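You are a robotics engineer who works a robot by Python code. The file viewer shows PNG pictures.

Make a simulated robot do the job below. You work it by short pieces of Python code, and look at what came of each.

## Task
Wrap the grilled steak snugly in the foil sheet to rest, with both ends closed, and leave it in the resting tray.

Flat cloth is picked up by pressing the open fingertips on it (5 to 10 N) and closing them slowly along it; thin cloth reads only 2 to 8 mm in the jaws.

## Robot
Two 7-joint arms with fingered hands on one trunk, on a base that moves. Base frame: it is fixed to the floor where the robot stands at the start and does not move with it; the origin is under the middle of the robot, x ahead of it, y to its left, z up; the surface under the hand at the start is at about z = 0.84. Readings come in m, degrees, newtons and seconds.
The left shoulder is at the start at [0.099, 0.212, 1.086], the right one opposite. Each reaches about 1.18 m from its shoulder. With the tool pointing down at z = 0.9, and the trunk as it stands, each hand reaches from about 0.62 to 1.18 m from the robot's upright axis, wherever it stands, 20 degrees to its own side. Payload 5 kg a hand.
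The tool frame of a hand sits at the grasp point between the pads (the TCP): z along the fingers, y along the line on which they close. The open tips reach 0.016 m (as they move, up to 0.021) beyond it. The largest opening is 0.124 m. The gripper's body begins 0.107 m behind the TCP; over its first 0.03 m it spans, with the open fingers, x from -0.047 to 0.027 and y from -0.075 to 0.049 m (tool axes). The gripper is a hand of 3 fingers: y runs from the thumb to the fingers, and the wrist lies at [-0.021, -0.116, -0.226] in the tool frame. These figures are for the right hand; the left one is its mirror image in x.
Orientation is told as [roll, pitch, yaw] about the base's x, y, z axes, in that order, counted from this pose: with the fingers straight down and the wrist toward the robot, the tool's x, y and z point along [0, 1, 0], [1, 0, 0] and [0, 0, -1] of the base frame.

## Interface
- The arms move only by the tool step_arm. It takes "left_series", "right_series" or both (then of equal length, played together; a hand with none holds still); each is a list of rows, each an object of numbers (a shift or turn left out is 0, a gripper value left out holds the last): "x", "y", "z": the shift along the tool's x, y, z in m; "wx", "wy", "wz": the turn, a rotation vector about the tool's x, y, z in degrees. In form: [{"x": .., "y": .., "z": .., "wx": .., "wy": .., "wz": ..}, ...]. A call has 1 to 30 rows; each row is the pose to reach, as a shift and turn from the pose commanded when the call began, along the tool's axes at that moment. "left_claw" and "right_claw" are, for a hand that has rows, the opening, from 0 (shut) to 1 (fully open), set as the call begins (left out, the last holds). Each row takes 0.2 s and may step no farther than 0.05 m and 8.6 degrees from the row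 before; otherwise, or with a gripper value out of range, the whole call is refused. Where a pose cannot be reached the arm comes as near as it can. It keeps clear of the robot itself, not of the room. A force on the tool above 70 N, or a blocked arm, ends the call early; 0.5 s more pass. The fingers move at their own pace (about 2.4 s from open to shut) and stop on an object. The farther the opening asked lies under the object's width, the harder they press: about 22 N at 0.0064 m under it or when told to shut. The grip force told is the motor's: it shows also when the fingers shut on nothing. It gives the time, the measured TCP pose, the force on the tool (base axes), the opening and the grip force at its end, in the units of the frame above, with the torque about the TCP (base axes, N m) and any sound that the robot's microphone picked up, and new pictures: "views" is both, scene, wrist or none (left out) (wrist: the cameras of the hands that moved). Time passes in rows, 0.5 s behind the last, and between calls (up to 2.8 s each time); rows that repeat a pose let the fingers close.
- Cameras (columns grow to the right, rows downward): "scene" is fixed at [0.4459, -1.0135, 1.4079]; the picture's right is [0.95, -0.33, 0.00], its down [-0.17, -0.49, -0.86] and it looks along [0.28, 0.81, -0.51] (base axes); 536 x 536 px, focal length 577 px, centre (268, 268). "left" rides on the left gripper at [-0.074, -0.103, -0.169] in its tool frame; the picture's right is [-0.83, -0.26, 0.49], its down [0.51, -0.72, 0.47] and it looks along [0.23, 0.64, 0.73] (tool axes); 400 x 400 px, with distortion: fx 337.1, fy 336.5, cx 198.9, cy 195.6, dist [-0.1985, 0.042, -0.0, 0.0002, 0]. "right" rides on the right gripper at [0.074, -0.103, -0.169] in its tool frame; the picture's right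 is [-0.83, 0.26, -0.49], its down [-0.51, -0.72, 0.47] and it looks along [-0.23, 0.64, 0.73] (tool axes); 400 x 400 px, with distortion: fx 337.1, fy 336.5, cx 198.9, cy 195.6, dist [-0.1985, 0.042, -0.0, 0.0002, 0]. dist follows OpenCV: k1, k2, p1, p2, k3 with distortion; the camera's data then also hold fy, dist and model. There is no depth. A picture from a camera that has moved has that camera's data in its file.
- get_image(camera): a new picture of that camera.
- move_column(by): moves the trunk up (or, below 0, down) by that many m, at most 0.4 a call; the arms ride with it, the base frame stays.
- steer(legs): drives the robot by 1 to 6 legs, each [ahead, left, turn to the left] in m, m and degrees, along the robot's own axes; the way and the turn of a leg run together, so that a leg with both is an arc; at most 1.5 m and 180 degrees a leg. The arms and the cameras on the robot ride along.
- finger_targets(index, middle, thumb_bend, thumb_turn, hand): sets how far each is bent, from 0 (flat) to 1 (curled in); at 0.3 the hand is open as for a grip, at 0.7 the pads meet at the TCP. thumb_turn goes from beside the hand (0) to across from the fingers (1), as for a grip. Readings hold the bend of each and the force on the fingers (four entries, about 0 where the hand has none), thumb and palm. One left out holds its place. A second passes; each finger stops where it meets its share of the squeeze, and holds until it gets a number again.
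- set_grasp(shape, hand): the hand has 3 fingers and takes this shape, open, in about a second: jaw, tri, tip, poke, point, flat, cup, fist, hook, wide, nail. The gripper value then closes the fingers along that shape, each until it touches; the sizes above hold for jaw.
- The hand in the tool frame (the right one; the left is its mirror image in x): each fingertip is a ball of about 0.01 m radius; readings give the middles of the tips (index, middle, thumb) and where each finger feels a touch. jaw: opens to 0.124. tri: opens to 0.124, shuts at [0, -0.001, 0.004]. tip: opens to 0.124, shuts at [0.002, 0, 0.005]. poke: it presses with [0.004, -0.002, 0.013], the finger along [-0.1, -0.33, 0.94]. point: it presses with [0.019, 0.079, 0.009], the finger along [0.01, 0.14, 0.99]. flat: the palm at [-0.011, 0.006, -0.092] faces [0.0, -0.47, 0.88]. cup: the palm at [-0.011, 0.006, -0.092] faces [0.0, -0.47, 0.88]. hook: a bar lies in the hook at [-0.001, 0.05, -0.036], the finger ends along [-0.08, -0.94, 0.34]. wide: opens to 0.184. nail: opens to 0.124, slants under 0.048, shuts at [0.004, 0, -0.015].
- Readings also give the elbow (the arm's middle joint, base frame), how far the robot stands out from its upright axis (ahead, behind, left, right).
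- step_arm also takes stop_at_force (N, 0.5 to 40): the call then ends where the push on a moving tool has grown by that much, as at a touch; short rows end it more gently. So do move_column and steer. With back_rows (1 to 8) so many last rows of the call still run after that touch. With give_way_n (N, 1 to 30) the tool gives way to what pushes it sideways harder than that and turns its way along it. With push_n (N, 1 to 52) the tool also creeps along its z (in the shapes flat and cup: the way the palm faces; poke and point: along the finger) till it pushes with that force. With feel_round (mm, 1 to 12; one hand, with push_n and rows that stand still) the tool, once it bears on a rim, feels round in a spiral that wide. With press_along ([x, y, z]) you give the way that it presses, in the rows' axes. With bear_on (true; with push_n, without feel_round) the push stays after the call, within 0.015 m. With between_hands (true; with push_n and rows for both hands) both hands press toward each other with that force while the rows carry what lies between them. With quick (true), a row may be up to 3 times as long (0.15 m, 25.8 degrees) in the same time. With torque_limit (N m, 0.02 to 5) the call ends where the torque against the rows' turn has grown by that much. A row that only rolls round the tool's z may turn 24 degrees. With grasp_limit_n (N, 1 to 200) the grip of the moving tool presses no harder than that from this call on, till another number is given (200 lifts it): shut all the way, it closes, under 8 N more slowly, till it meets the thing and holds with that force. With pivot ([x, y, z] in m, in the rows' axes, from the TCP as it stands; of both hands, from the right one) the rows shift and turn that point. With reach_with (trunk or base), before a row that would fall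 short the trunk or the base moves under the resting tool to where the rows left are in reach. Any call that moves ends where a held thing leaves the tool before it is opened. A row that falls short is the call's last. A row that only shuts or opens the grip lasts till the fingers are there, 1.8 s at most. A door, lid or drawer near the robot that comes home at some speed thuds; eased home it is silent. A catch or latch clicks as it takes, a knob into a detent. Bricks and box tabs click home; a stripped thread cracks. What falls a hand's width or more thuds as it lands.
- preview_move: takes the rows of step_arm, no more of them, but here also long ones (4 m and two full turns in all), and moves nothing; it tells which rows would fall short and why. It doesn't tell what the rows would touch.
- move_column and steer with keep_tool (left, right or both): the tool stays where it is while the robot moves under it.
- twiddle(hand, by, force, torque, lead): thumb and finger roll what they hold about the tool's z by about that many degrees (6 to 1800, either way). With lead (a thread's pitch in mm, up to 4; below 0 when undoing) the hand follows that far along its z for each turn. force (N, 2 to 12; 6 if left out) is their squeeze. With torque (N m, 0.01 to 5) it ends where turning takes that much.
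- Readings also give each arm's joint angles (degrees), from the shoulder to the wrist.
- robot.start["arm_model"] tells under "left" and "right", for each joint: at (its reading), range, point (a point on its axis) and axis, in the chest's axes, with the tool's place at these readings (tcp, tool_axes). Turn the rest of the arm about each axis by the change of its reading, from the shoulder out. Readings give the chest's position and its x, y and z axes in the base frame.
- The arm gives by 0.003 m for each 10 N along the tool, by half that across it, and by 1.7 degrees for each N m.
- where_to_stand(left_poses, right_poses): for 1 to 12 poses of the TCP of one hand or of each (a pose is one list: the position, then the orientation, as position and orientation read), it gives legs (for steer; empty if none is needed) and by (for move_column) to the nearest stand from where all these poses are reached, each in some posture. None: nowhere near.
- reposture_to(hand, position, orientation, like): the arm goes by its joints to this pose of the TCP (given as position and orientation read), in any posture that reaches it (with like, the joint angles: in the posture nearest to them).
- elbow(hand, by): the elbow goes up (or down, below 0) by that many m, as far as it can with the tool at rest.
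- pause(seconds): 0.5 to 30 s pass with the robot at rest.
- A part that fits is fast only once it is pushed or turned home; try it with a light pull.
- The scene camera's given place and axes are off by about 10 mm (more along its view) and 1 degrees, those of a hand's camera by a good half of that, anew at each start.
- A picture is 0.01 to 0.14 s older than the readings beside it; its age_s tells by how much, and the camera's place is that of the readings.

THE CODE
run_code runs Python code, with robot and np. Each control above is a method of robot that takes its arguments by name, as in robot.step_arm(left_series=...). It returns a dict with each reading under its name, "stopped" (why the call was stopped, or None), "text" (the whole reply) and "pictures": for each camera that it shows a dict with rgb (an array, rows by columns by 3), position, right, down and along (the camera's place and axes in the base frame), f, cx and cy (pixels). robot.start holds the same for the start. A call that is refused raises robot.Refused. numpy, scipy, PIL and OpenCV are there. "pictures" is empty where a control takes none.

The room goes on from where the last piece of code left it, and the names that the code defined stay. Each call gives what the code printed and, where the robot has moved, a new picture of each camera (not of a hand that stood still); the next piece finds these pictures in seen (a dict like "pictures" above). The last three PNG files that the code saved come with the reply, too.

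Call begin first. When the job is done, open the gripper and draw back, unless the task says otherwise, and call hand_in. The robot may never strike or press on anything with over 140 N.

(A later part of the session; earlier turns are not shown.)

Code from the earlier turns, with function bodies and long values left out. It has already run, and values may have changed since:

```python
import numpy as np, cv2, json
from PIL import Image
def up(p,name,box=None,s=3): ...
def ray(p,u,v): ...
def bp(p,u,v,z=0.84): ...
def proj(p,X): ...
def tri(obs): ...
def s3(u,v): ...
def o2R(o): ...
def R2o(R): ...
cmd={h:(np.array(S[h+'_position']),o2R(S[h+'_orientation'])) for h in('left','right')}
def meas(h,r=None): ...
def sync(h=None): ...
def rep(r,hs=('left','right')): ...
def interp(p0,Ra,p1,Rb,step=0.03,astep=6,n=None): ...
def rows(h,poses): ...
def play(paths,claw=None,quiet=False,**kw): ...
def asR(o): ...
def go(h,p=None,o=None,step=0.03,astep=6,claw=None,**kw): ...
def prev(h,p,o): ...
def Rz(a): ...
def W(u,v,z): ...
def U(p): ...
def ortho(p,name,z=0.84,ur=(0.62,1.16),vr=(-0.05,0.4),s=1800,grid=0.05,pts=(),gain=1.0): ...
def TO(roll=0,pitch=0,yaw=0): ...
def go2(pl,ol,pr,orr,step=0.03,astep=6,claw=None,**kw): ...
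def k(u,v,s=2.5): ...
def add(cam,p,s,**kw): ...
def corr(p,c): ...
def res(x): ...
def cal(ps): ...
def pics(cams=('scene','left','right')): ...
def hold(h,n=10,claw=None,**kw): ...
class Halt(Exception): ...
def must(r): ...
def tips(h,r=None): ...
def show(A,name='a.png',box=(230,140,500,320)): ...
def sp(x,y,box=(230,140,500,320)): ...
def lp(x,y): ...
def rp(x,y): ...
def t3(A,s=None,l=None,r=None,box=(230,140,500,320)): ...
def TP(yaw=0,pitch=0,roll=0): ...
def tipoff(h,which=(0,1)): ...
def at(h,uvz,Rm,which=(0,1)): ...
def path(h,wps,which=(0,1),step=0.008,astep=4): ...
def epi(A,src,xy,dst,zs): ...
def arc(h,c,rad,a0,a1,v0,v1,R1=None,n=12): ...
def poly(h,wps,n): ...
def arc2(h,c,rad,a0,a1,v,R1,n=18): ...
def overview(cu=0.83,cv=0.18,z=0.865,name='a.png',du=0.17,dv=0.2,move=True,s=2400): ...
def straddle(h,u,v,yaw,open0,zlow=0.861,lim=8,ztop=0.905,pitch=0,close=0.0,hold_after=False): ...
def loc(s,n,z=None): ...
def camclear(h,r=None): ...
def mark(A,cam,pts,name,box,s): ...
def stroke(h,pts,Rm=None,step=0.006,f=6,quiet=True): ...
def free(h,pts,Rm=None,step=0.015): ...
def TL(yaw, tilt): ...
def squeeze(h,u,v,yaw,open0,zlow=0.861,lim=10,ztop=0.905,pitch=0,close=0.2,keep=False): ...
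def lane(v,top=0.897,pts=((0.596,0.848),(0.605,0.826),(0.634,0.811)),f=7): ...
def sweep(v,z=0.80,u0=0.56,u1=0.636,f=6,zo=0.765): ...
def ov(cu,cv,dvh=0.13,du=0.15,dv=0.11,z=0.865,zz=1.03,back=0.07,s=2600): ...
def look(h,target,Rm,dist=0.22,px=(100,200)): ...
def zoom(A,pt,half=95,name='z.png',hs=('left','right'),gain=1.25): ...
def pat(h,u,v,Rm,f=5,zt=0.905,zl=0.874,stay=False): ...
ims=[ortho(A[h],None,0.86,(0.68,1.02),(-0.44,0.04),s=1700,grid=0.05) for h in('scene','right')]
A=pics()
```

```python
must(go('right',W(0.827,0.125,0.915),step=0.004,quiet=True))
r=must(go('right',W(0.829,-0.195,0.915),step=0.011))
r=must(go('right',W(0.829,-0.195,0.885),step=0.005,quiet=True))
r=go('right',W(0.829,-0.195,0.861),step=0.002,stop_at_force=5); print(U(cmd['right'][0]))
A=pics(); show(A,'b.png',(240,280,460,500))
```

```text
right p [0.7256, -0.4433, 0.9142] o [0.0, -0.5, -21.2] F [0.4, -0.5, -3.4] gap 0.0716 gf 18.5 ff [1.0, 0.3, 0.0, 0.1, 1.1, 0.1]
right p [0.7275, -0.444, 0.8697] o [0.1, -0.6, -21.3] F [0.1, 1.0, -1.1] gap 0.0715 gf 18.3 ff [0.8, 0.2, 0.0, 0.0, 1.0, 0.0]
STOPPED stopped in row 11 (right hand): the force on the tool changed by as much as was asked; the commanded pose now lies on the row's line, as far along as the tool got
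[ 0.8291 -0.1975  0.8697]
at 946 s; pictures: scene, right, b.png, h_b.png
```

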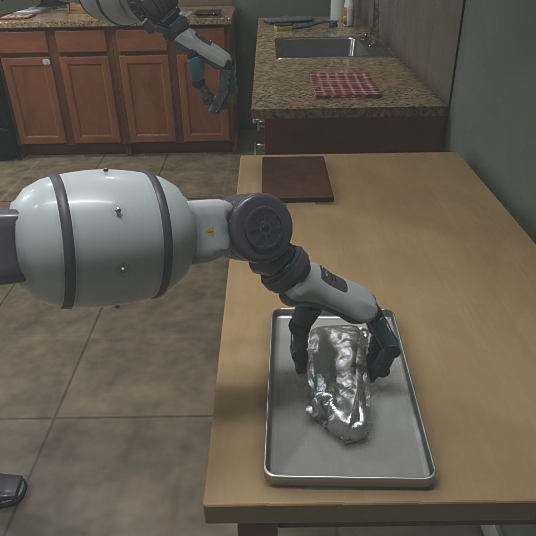

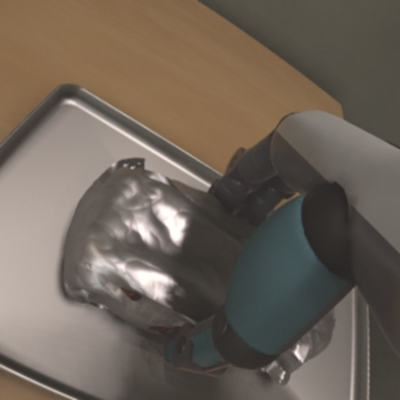

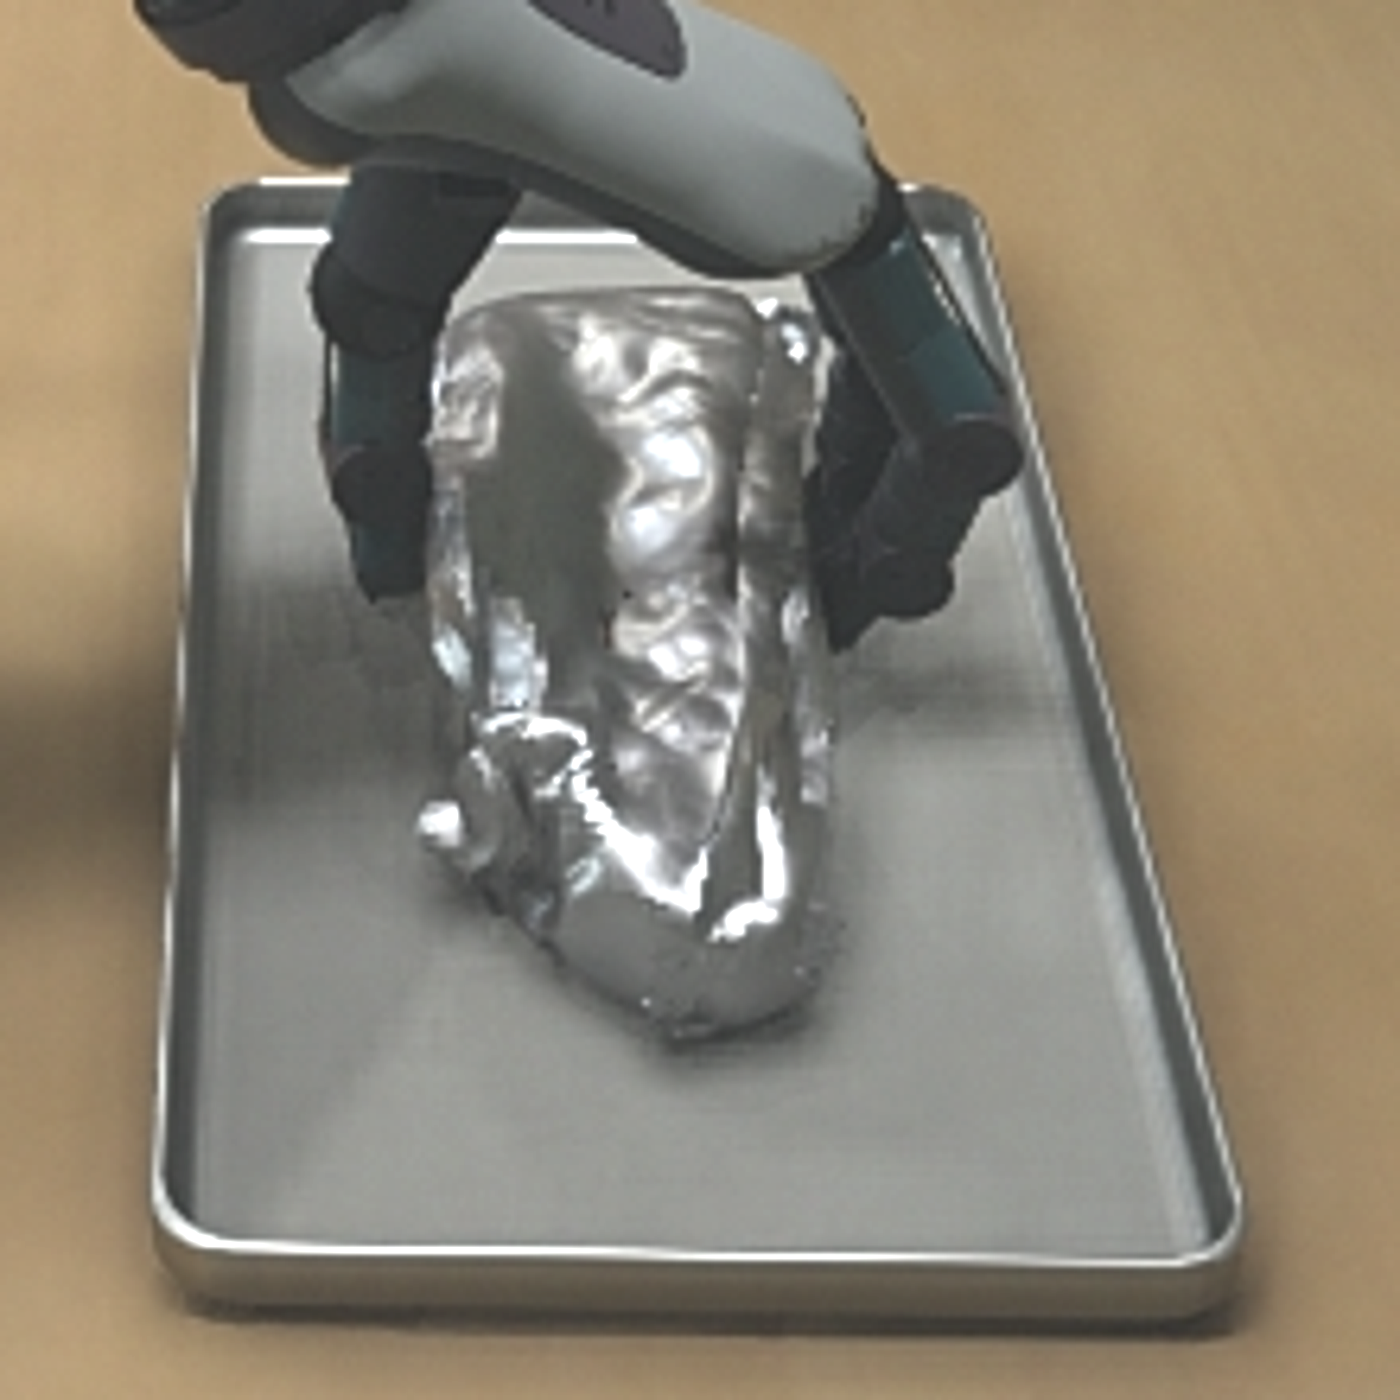

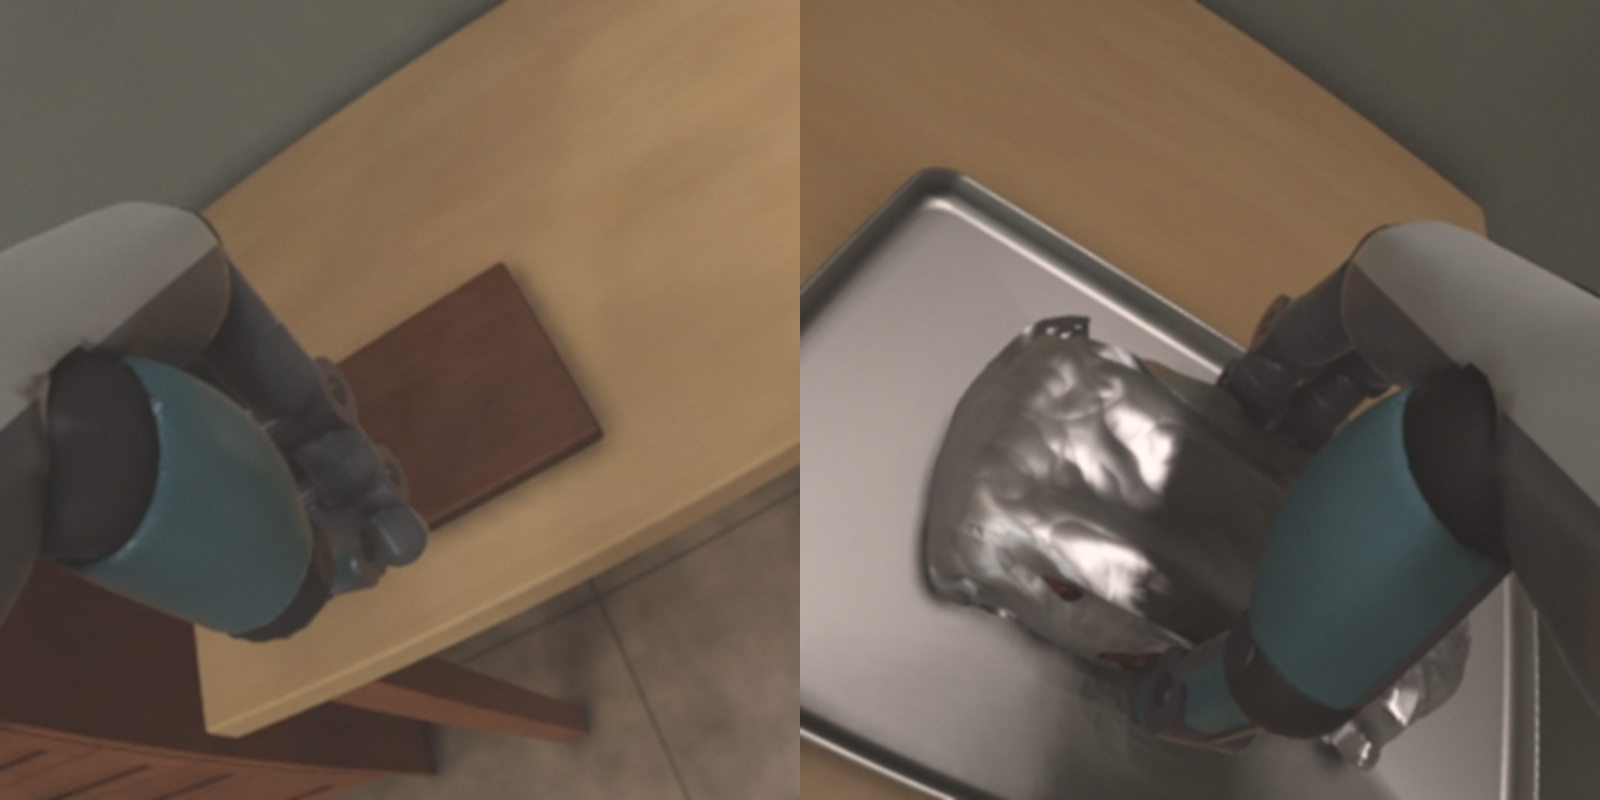

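```python
r=go('right',cmd['right'][0]-[0,0,0.001])
hold('right',4,claw=0.85,quiet=True)
must(go('right',cmd['right'][0]+[0,0,0.08],step=0.008,quiet=True))
must(go('right',W(0.70,-0.33,1.0),TP(10,0),quiet=True))
must(go('left',W(0.80,0.06,0.92),TP(-85,-20),quiet=True))
A=pics(); zoom(A,(0.828,-0.21,0.86),half=115); show(A,'b.png',(240,280,460,500))
```

```text
right p [0.7276, -0.444, 0.8694] o [0.1, -0.6, -21.3] F [0.0, -0.5, 0.8] gap 0.0715 gf 17.3 ff [1.0, 0.4, 0.0, 0.1, 1.1, 0.1]
at 958 s; pictures: scene, right, left, z.png, b.png, h_b.png
```

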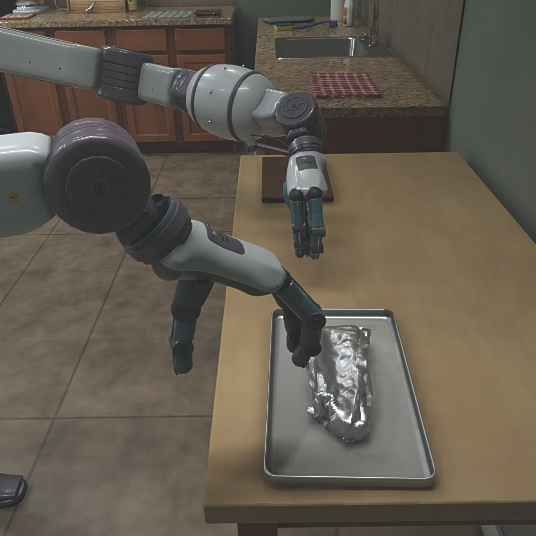

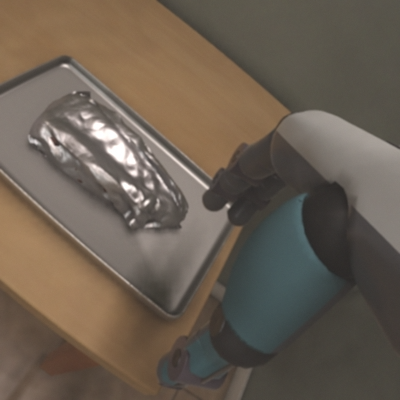

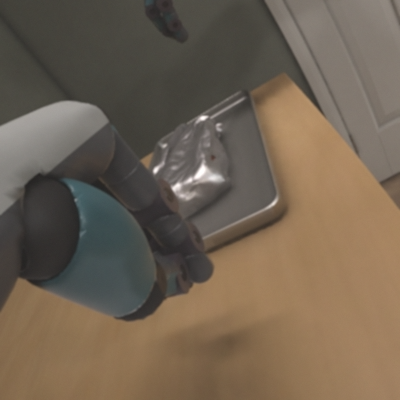

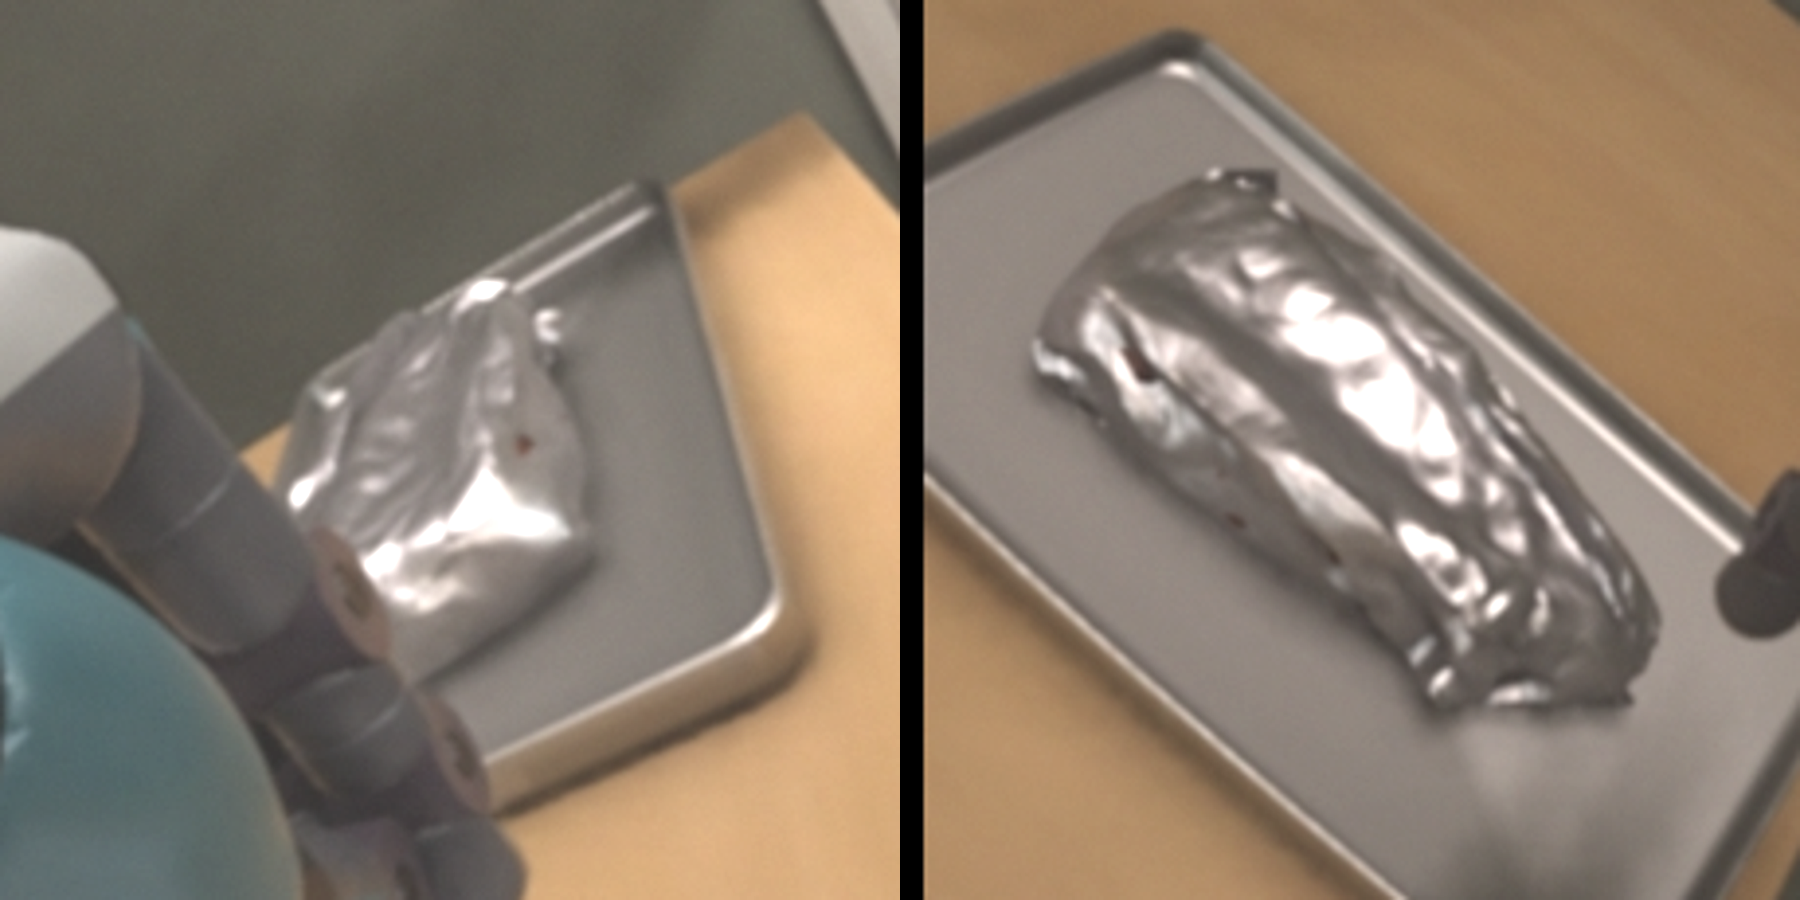

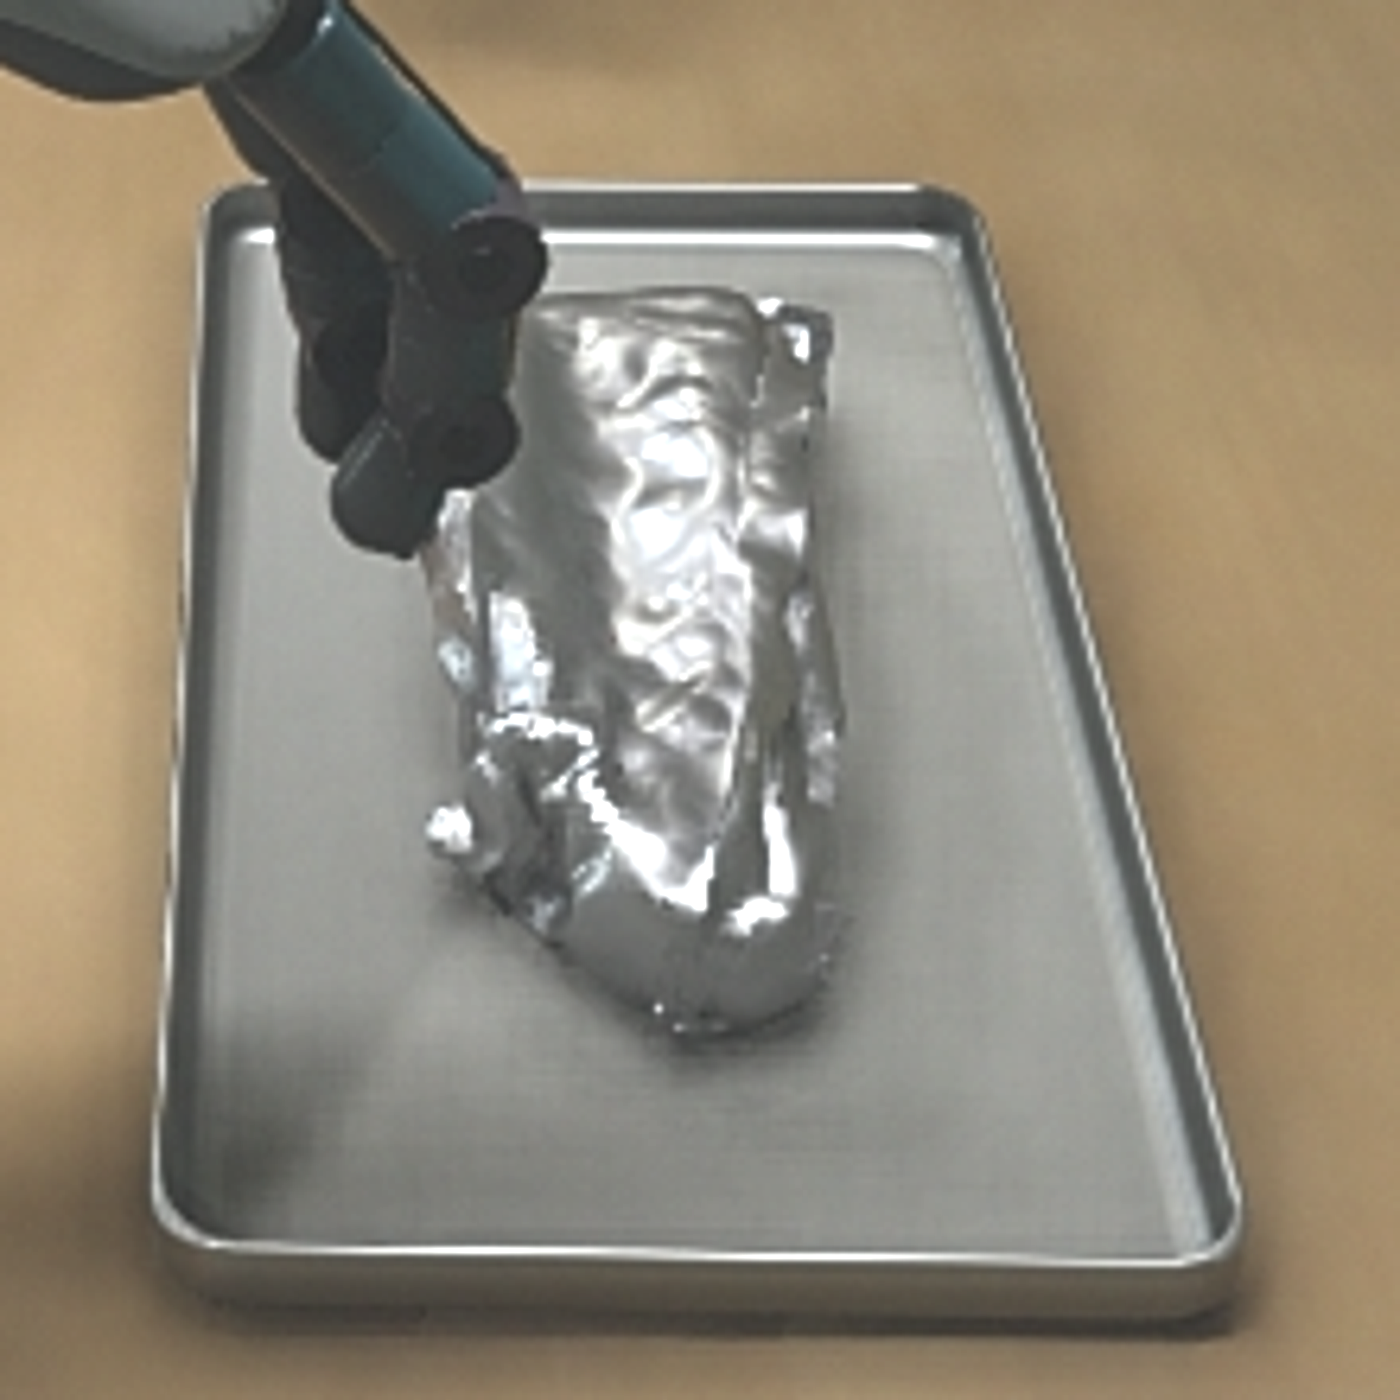

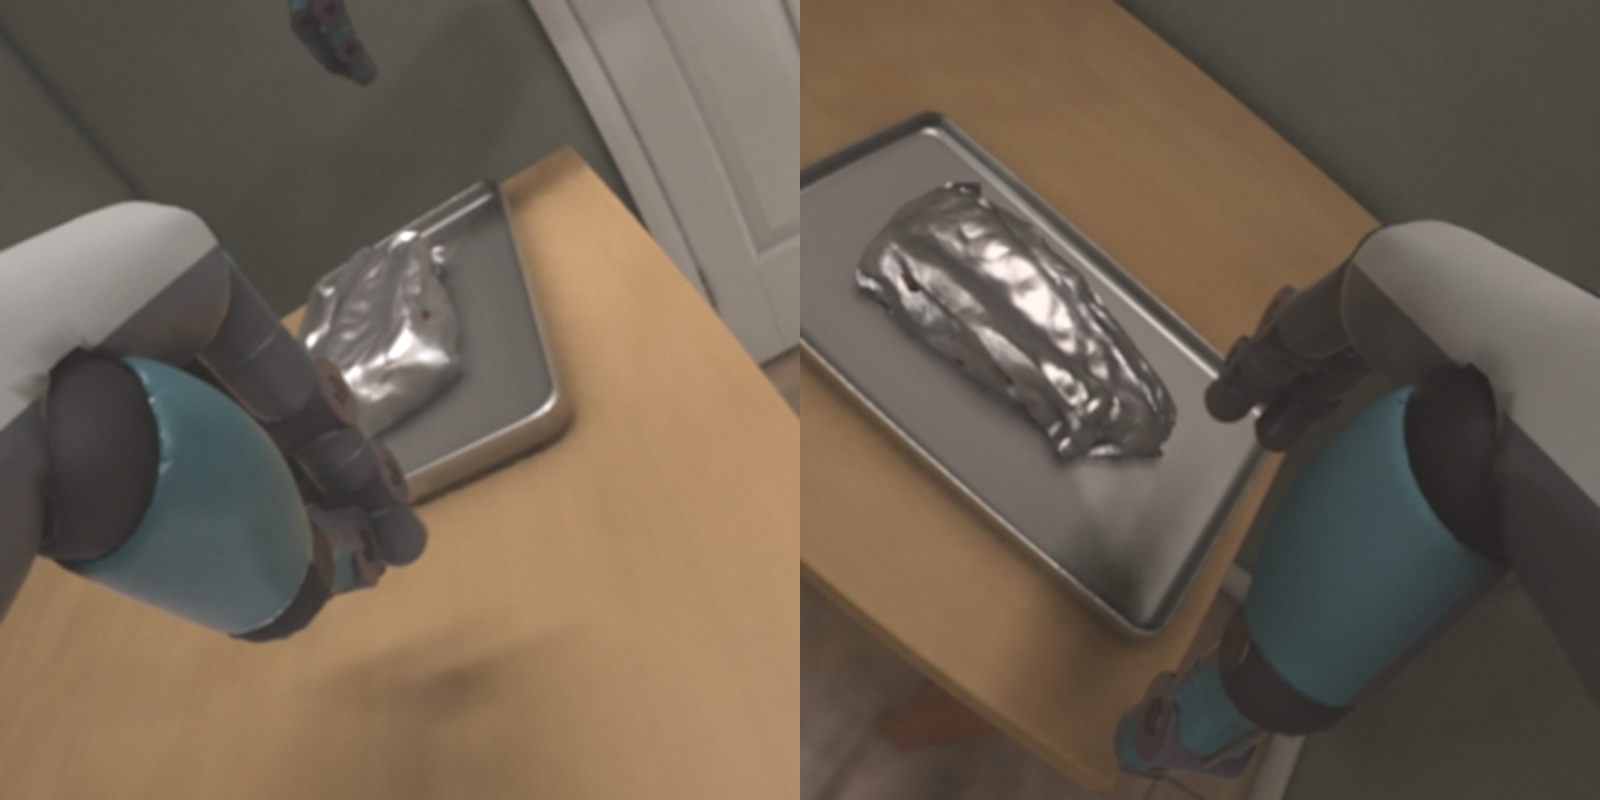

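```python
b9=(240,280,460,500)
t3(A,s=(530,725),r=(1075,390),l=(405,235),box=b9)
t3(A,s=(800,520),r=(1085,290),l=(318,285),box=b9)
t3(A,s=(445,825),r=(1065,447),l=(438,250),box=b9)
t3(A,s=(800,320),r=(965,187),box=b9)
t3(A,s=(750,915),r=(1165,410),box=b9)
```

```text
[ 0.7975 -0.2638  0.8867] [array([-1.3, -3. ]), array([-0.3,  2.1]), array([2.4, 2.6])]
[ 0.8565 -0.2271  0.9007] [array([-1.7,  1.1]), array([2.9, 0.8]), array([ 3.3, -4.8])]
[ 0.782  -0.2738  0.8628] [array([0.2, 0.9]), array([ 0.4, -0.6]), array([-0.3, -1.2])]
[ 0.8772 -0.1229  0.8749] [array([-0.2,  0.3]), array([ 0.1, -0.5])]
[ 0.8379 -0.3082  0.8727] [array([ 0.1, -0.1]), array([-0. ,  0.1])]
at 958 s; pictures: none, as the robot has not moved
```

```python
must(go('left',W(0.66,0.40,1.02),TP(-30,0),quiet=True))
Rr=TP(-3,-10)
must(go('right',W(0.80,-0.24,0.97),Rr,claw=0.0,quiet=True,grasp_limit_n=10)); hold('right',8,quiet=True)
pat('right',0.853,-0.195,Rr,f=4,zt=0.925,zl=0.882)
pat('right',0.850,-0.235,Rr,f=4,zt=0.925,zl=0.882)
pat('right',0.803,-0.255,Rr,f=4,zt=0.925,zl=0.878)
must(go('right',W(0.70,-0.33,1.0),TP(10,0),claw=0.85,quiet=True))
must(go('left',W(0.83,0.03,0.95),TP(-85,-12),claw=0.85,quiet=True))
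A=pics(); zoom(A,(0.828,-0.21,0.86),half=115); show(A,'b.png',b9)
```

```text
right p [0.749, -0.4478, 0.8962] o [-0.2, -9.5, -20.9] F [0.2, 0.0, -0.2] gap 0.0 gf 10.1 ff [0.0, 0.0, 0.0, 0.1, 0.0, 0.0]
STOPPED stopped in row 13 (right hand): the force on the tool changed by as much as was asked; the commanded pose now lies on the row's line, as far along as the tool got
tip z [0.8926 0.8925 0.8924]
right p [0.7359, -0.4855, 0.8954] o [-0.2, -9.9, -20.9] F [0.5, 0.1, 1.2] gap 0.0 gf 9.6 ff [0.0, 0.0, 0.0, 0.0, 0.1, 0.1]
STOPPED stopped in row 13 (right hand): the force on the tool changed by as much as was asked; the commanded pose now lies on the row's line, as far along as the tool got
tip z [0.8919 0.8917 0.8912]
right p [0.6861, -0.4919, 0.8909] o [0.3, -10.2, -21.0] F [0.7, 0.1, 0.8] gap 0.0 gf 10.1 ff [0.1, 0.1, 0.1, 0.0, 0.1, 0.0]
STOPPED stopped in row 15 (right hand): the force on the tool changed by as much as was asked; the commanded pose now lies on the row's line, as far along as the tool got
tip z [0.8866 0.8879 0.8863]
at 988 s; pictures: scene, left, z.png, b.png, h_b.png
```

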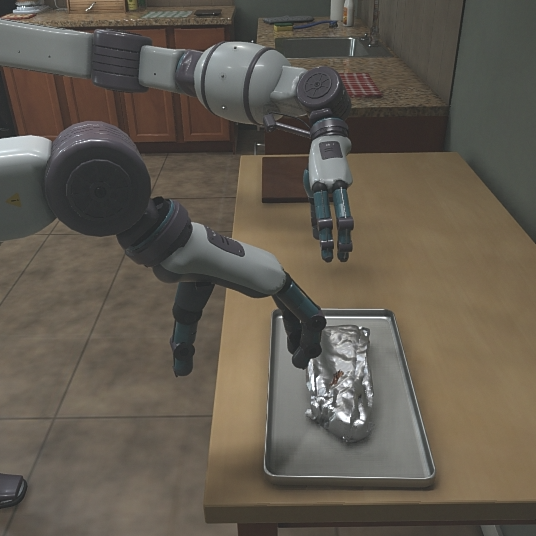

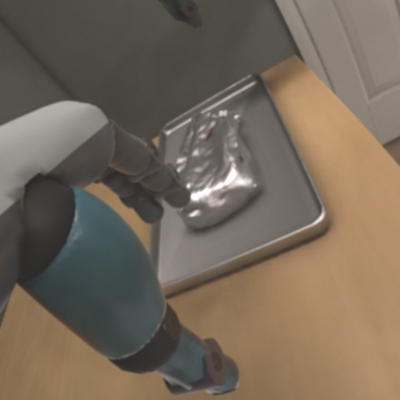

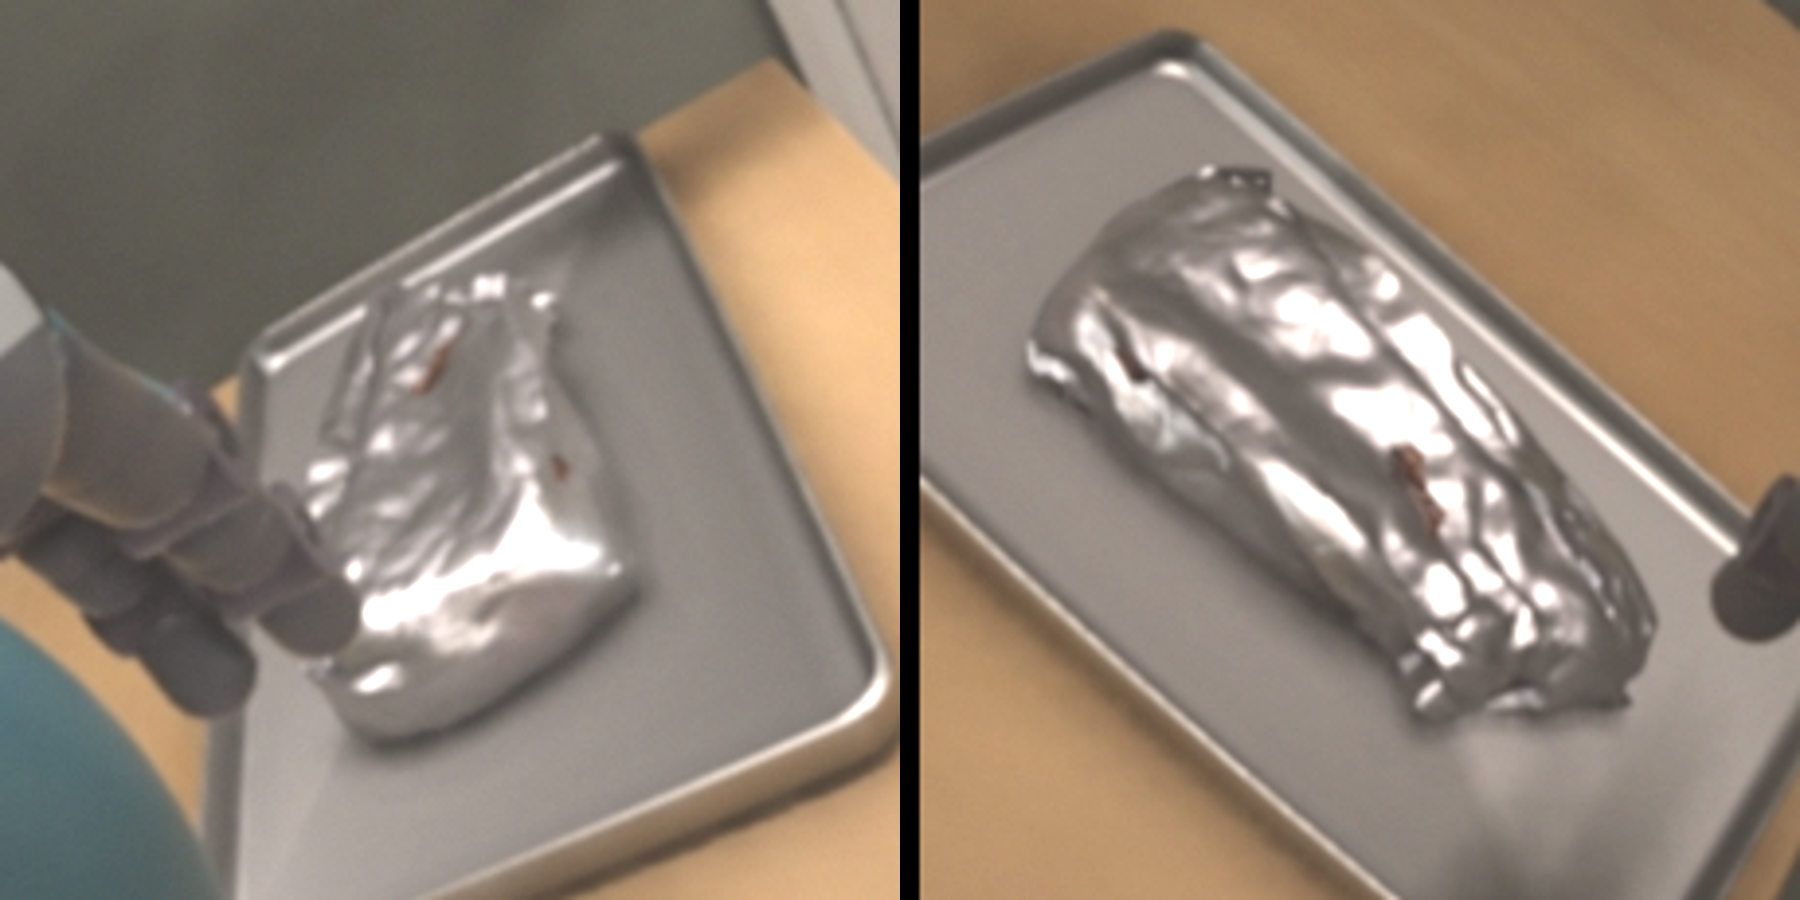

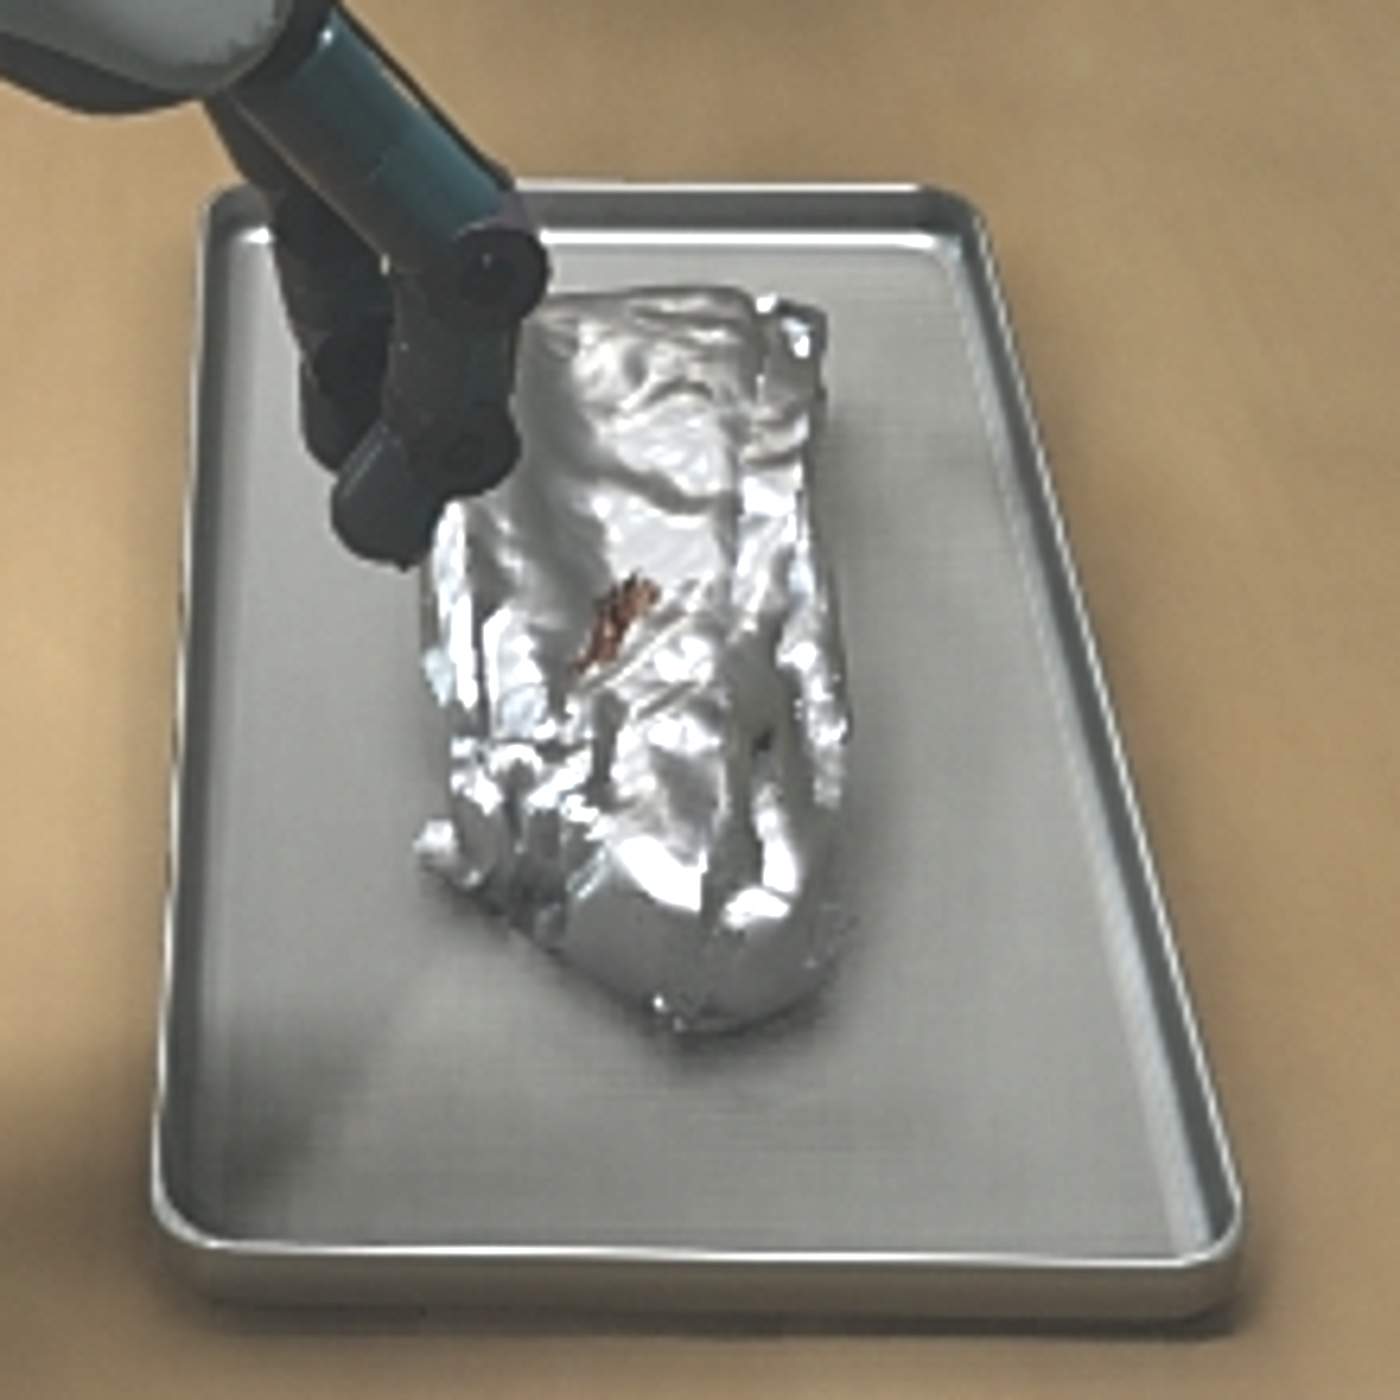

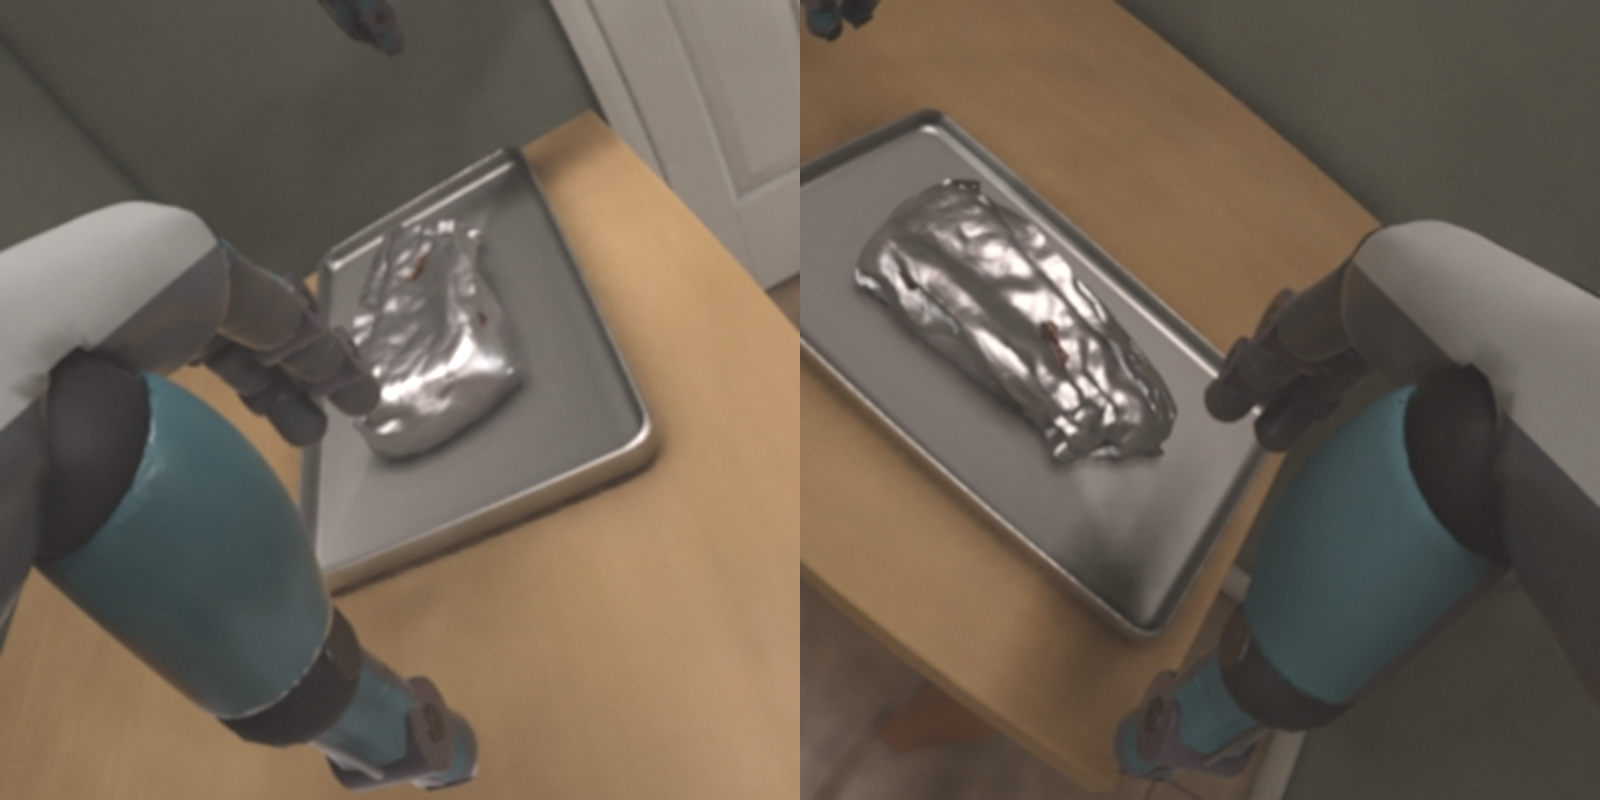

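```python
must(go('left',W(0.66,0.40,1.02),TP(-30,0),quiet=True))
Rr=TP(-3,0)
must(go('right',W(0.829,-0.235,0.95),Rr,claw=0.86,quiet=True))
r=go('right',W(0.829,-0.235,0.872),step=0.005,stop_at_force=5)
r=hold('right',9,claw=0.55,grasp_limit_n=8); print(tips('right'))
hold('right',4,claw=0.86,quiet=True)
must(go('right',W(0.829,-0.235,0.95),step=0.008,quiet=True))
must(go('right',W(0.68,-0.33,1.0),TP(10,0),quiet=True))
A=pics(); zoom(A,(0.828,-0.21,0.86),half=115,hs=('right',)); show(A,'b.png',b9)
```

```text
right p [0.7172, -0.4783, 0.871] o [0.1, 0.0, -21.0] F [0.3, 0.0, 0.1] gap 0.1076 gf 0.0 ff [0.0, 0.1, 0.2, 0.0, 0.0, 0.0]
right p [0.717, -0.4784, 0.8707] o [0.1, 0.0, -21.0] F [1.3, -0.2, 0.2] gap 0.0641 gf 0.0 ff [0.0, 0.0, 0.0, 0.1, 0.1, 0.0]
[[ 0.8708 -0.2273  0.866 ]
 [ 0.8694 -0.2512  0.8665]
 [ 0.7865 -0.231   0.8681]]
at 1007 s; pictures: scene, right, left, z.png, b.png, h_b.png
```

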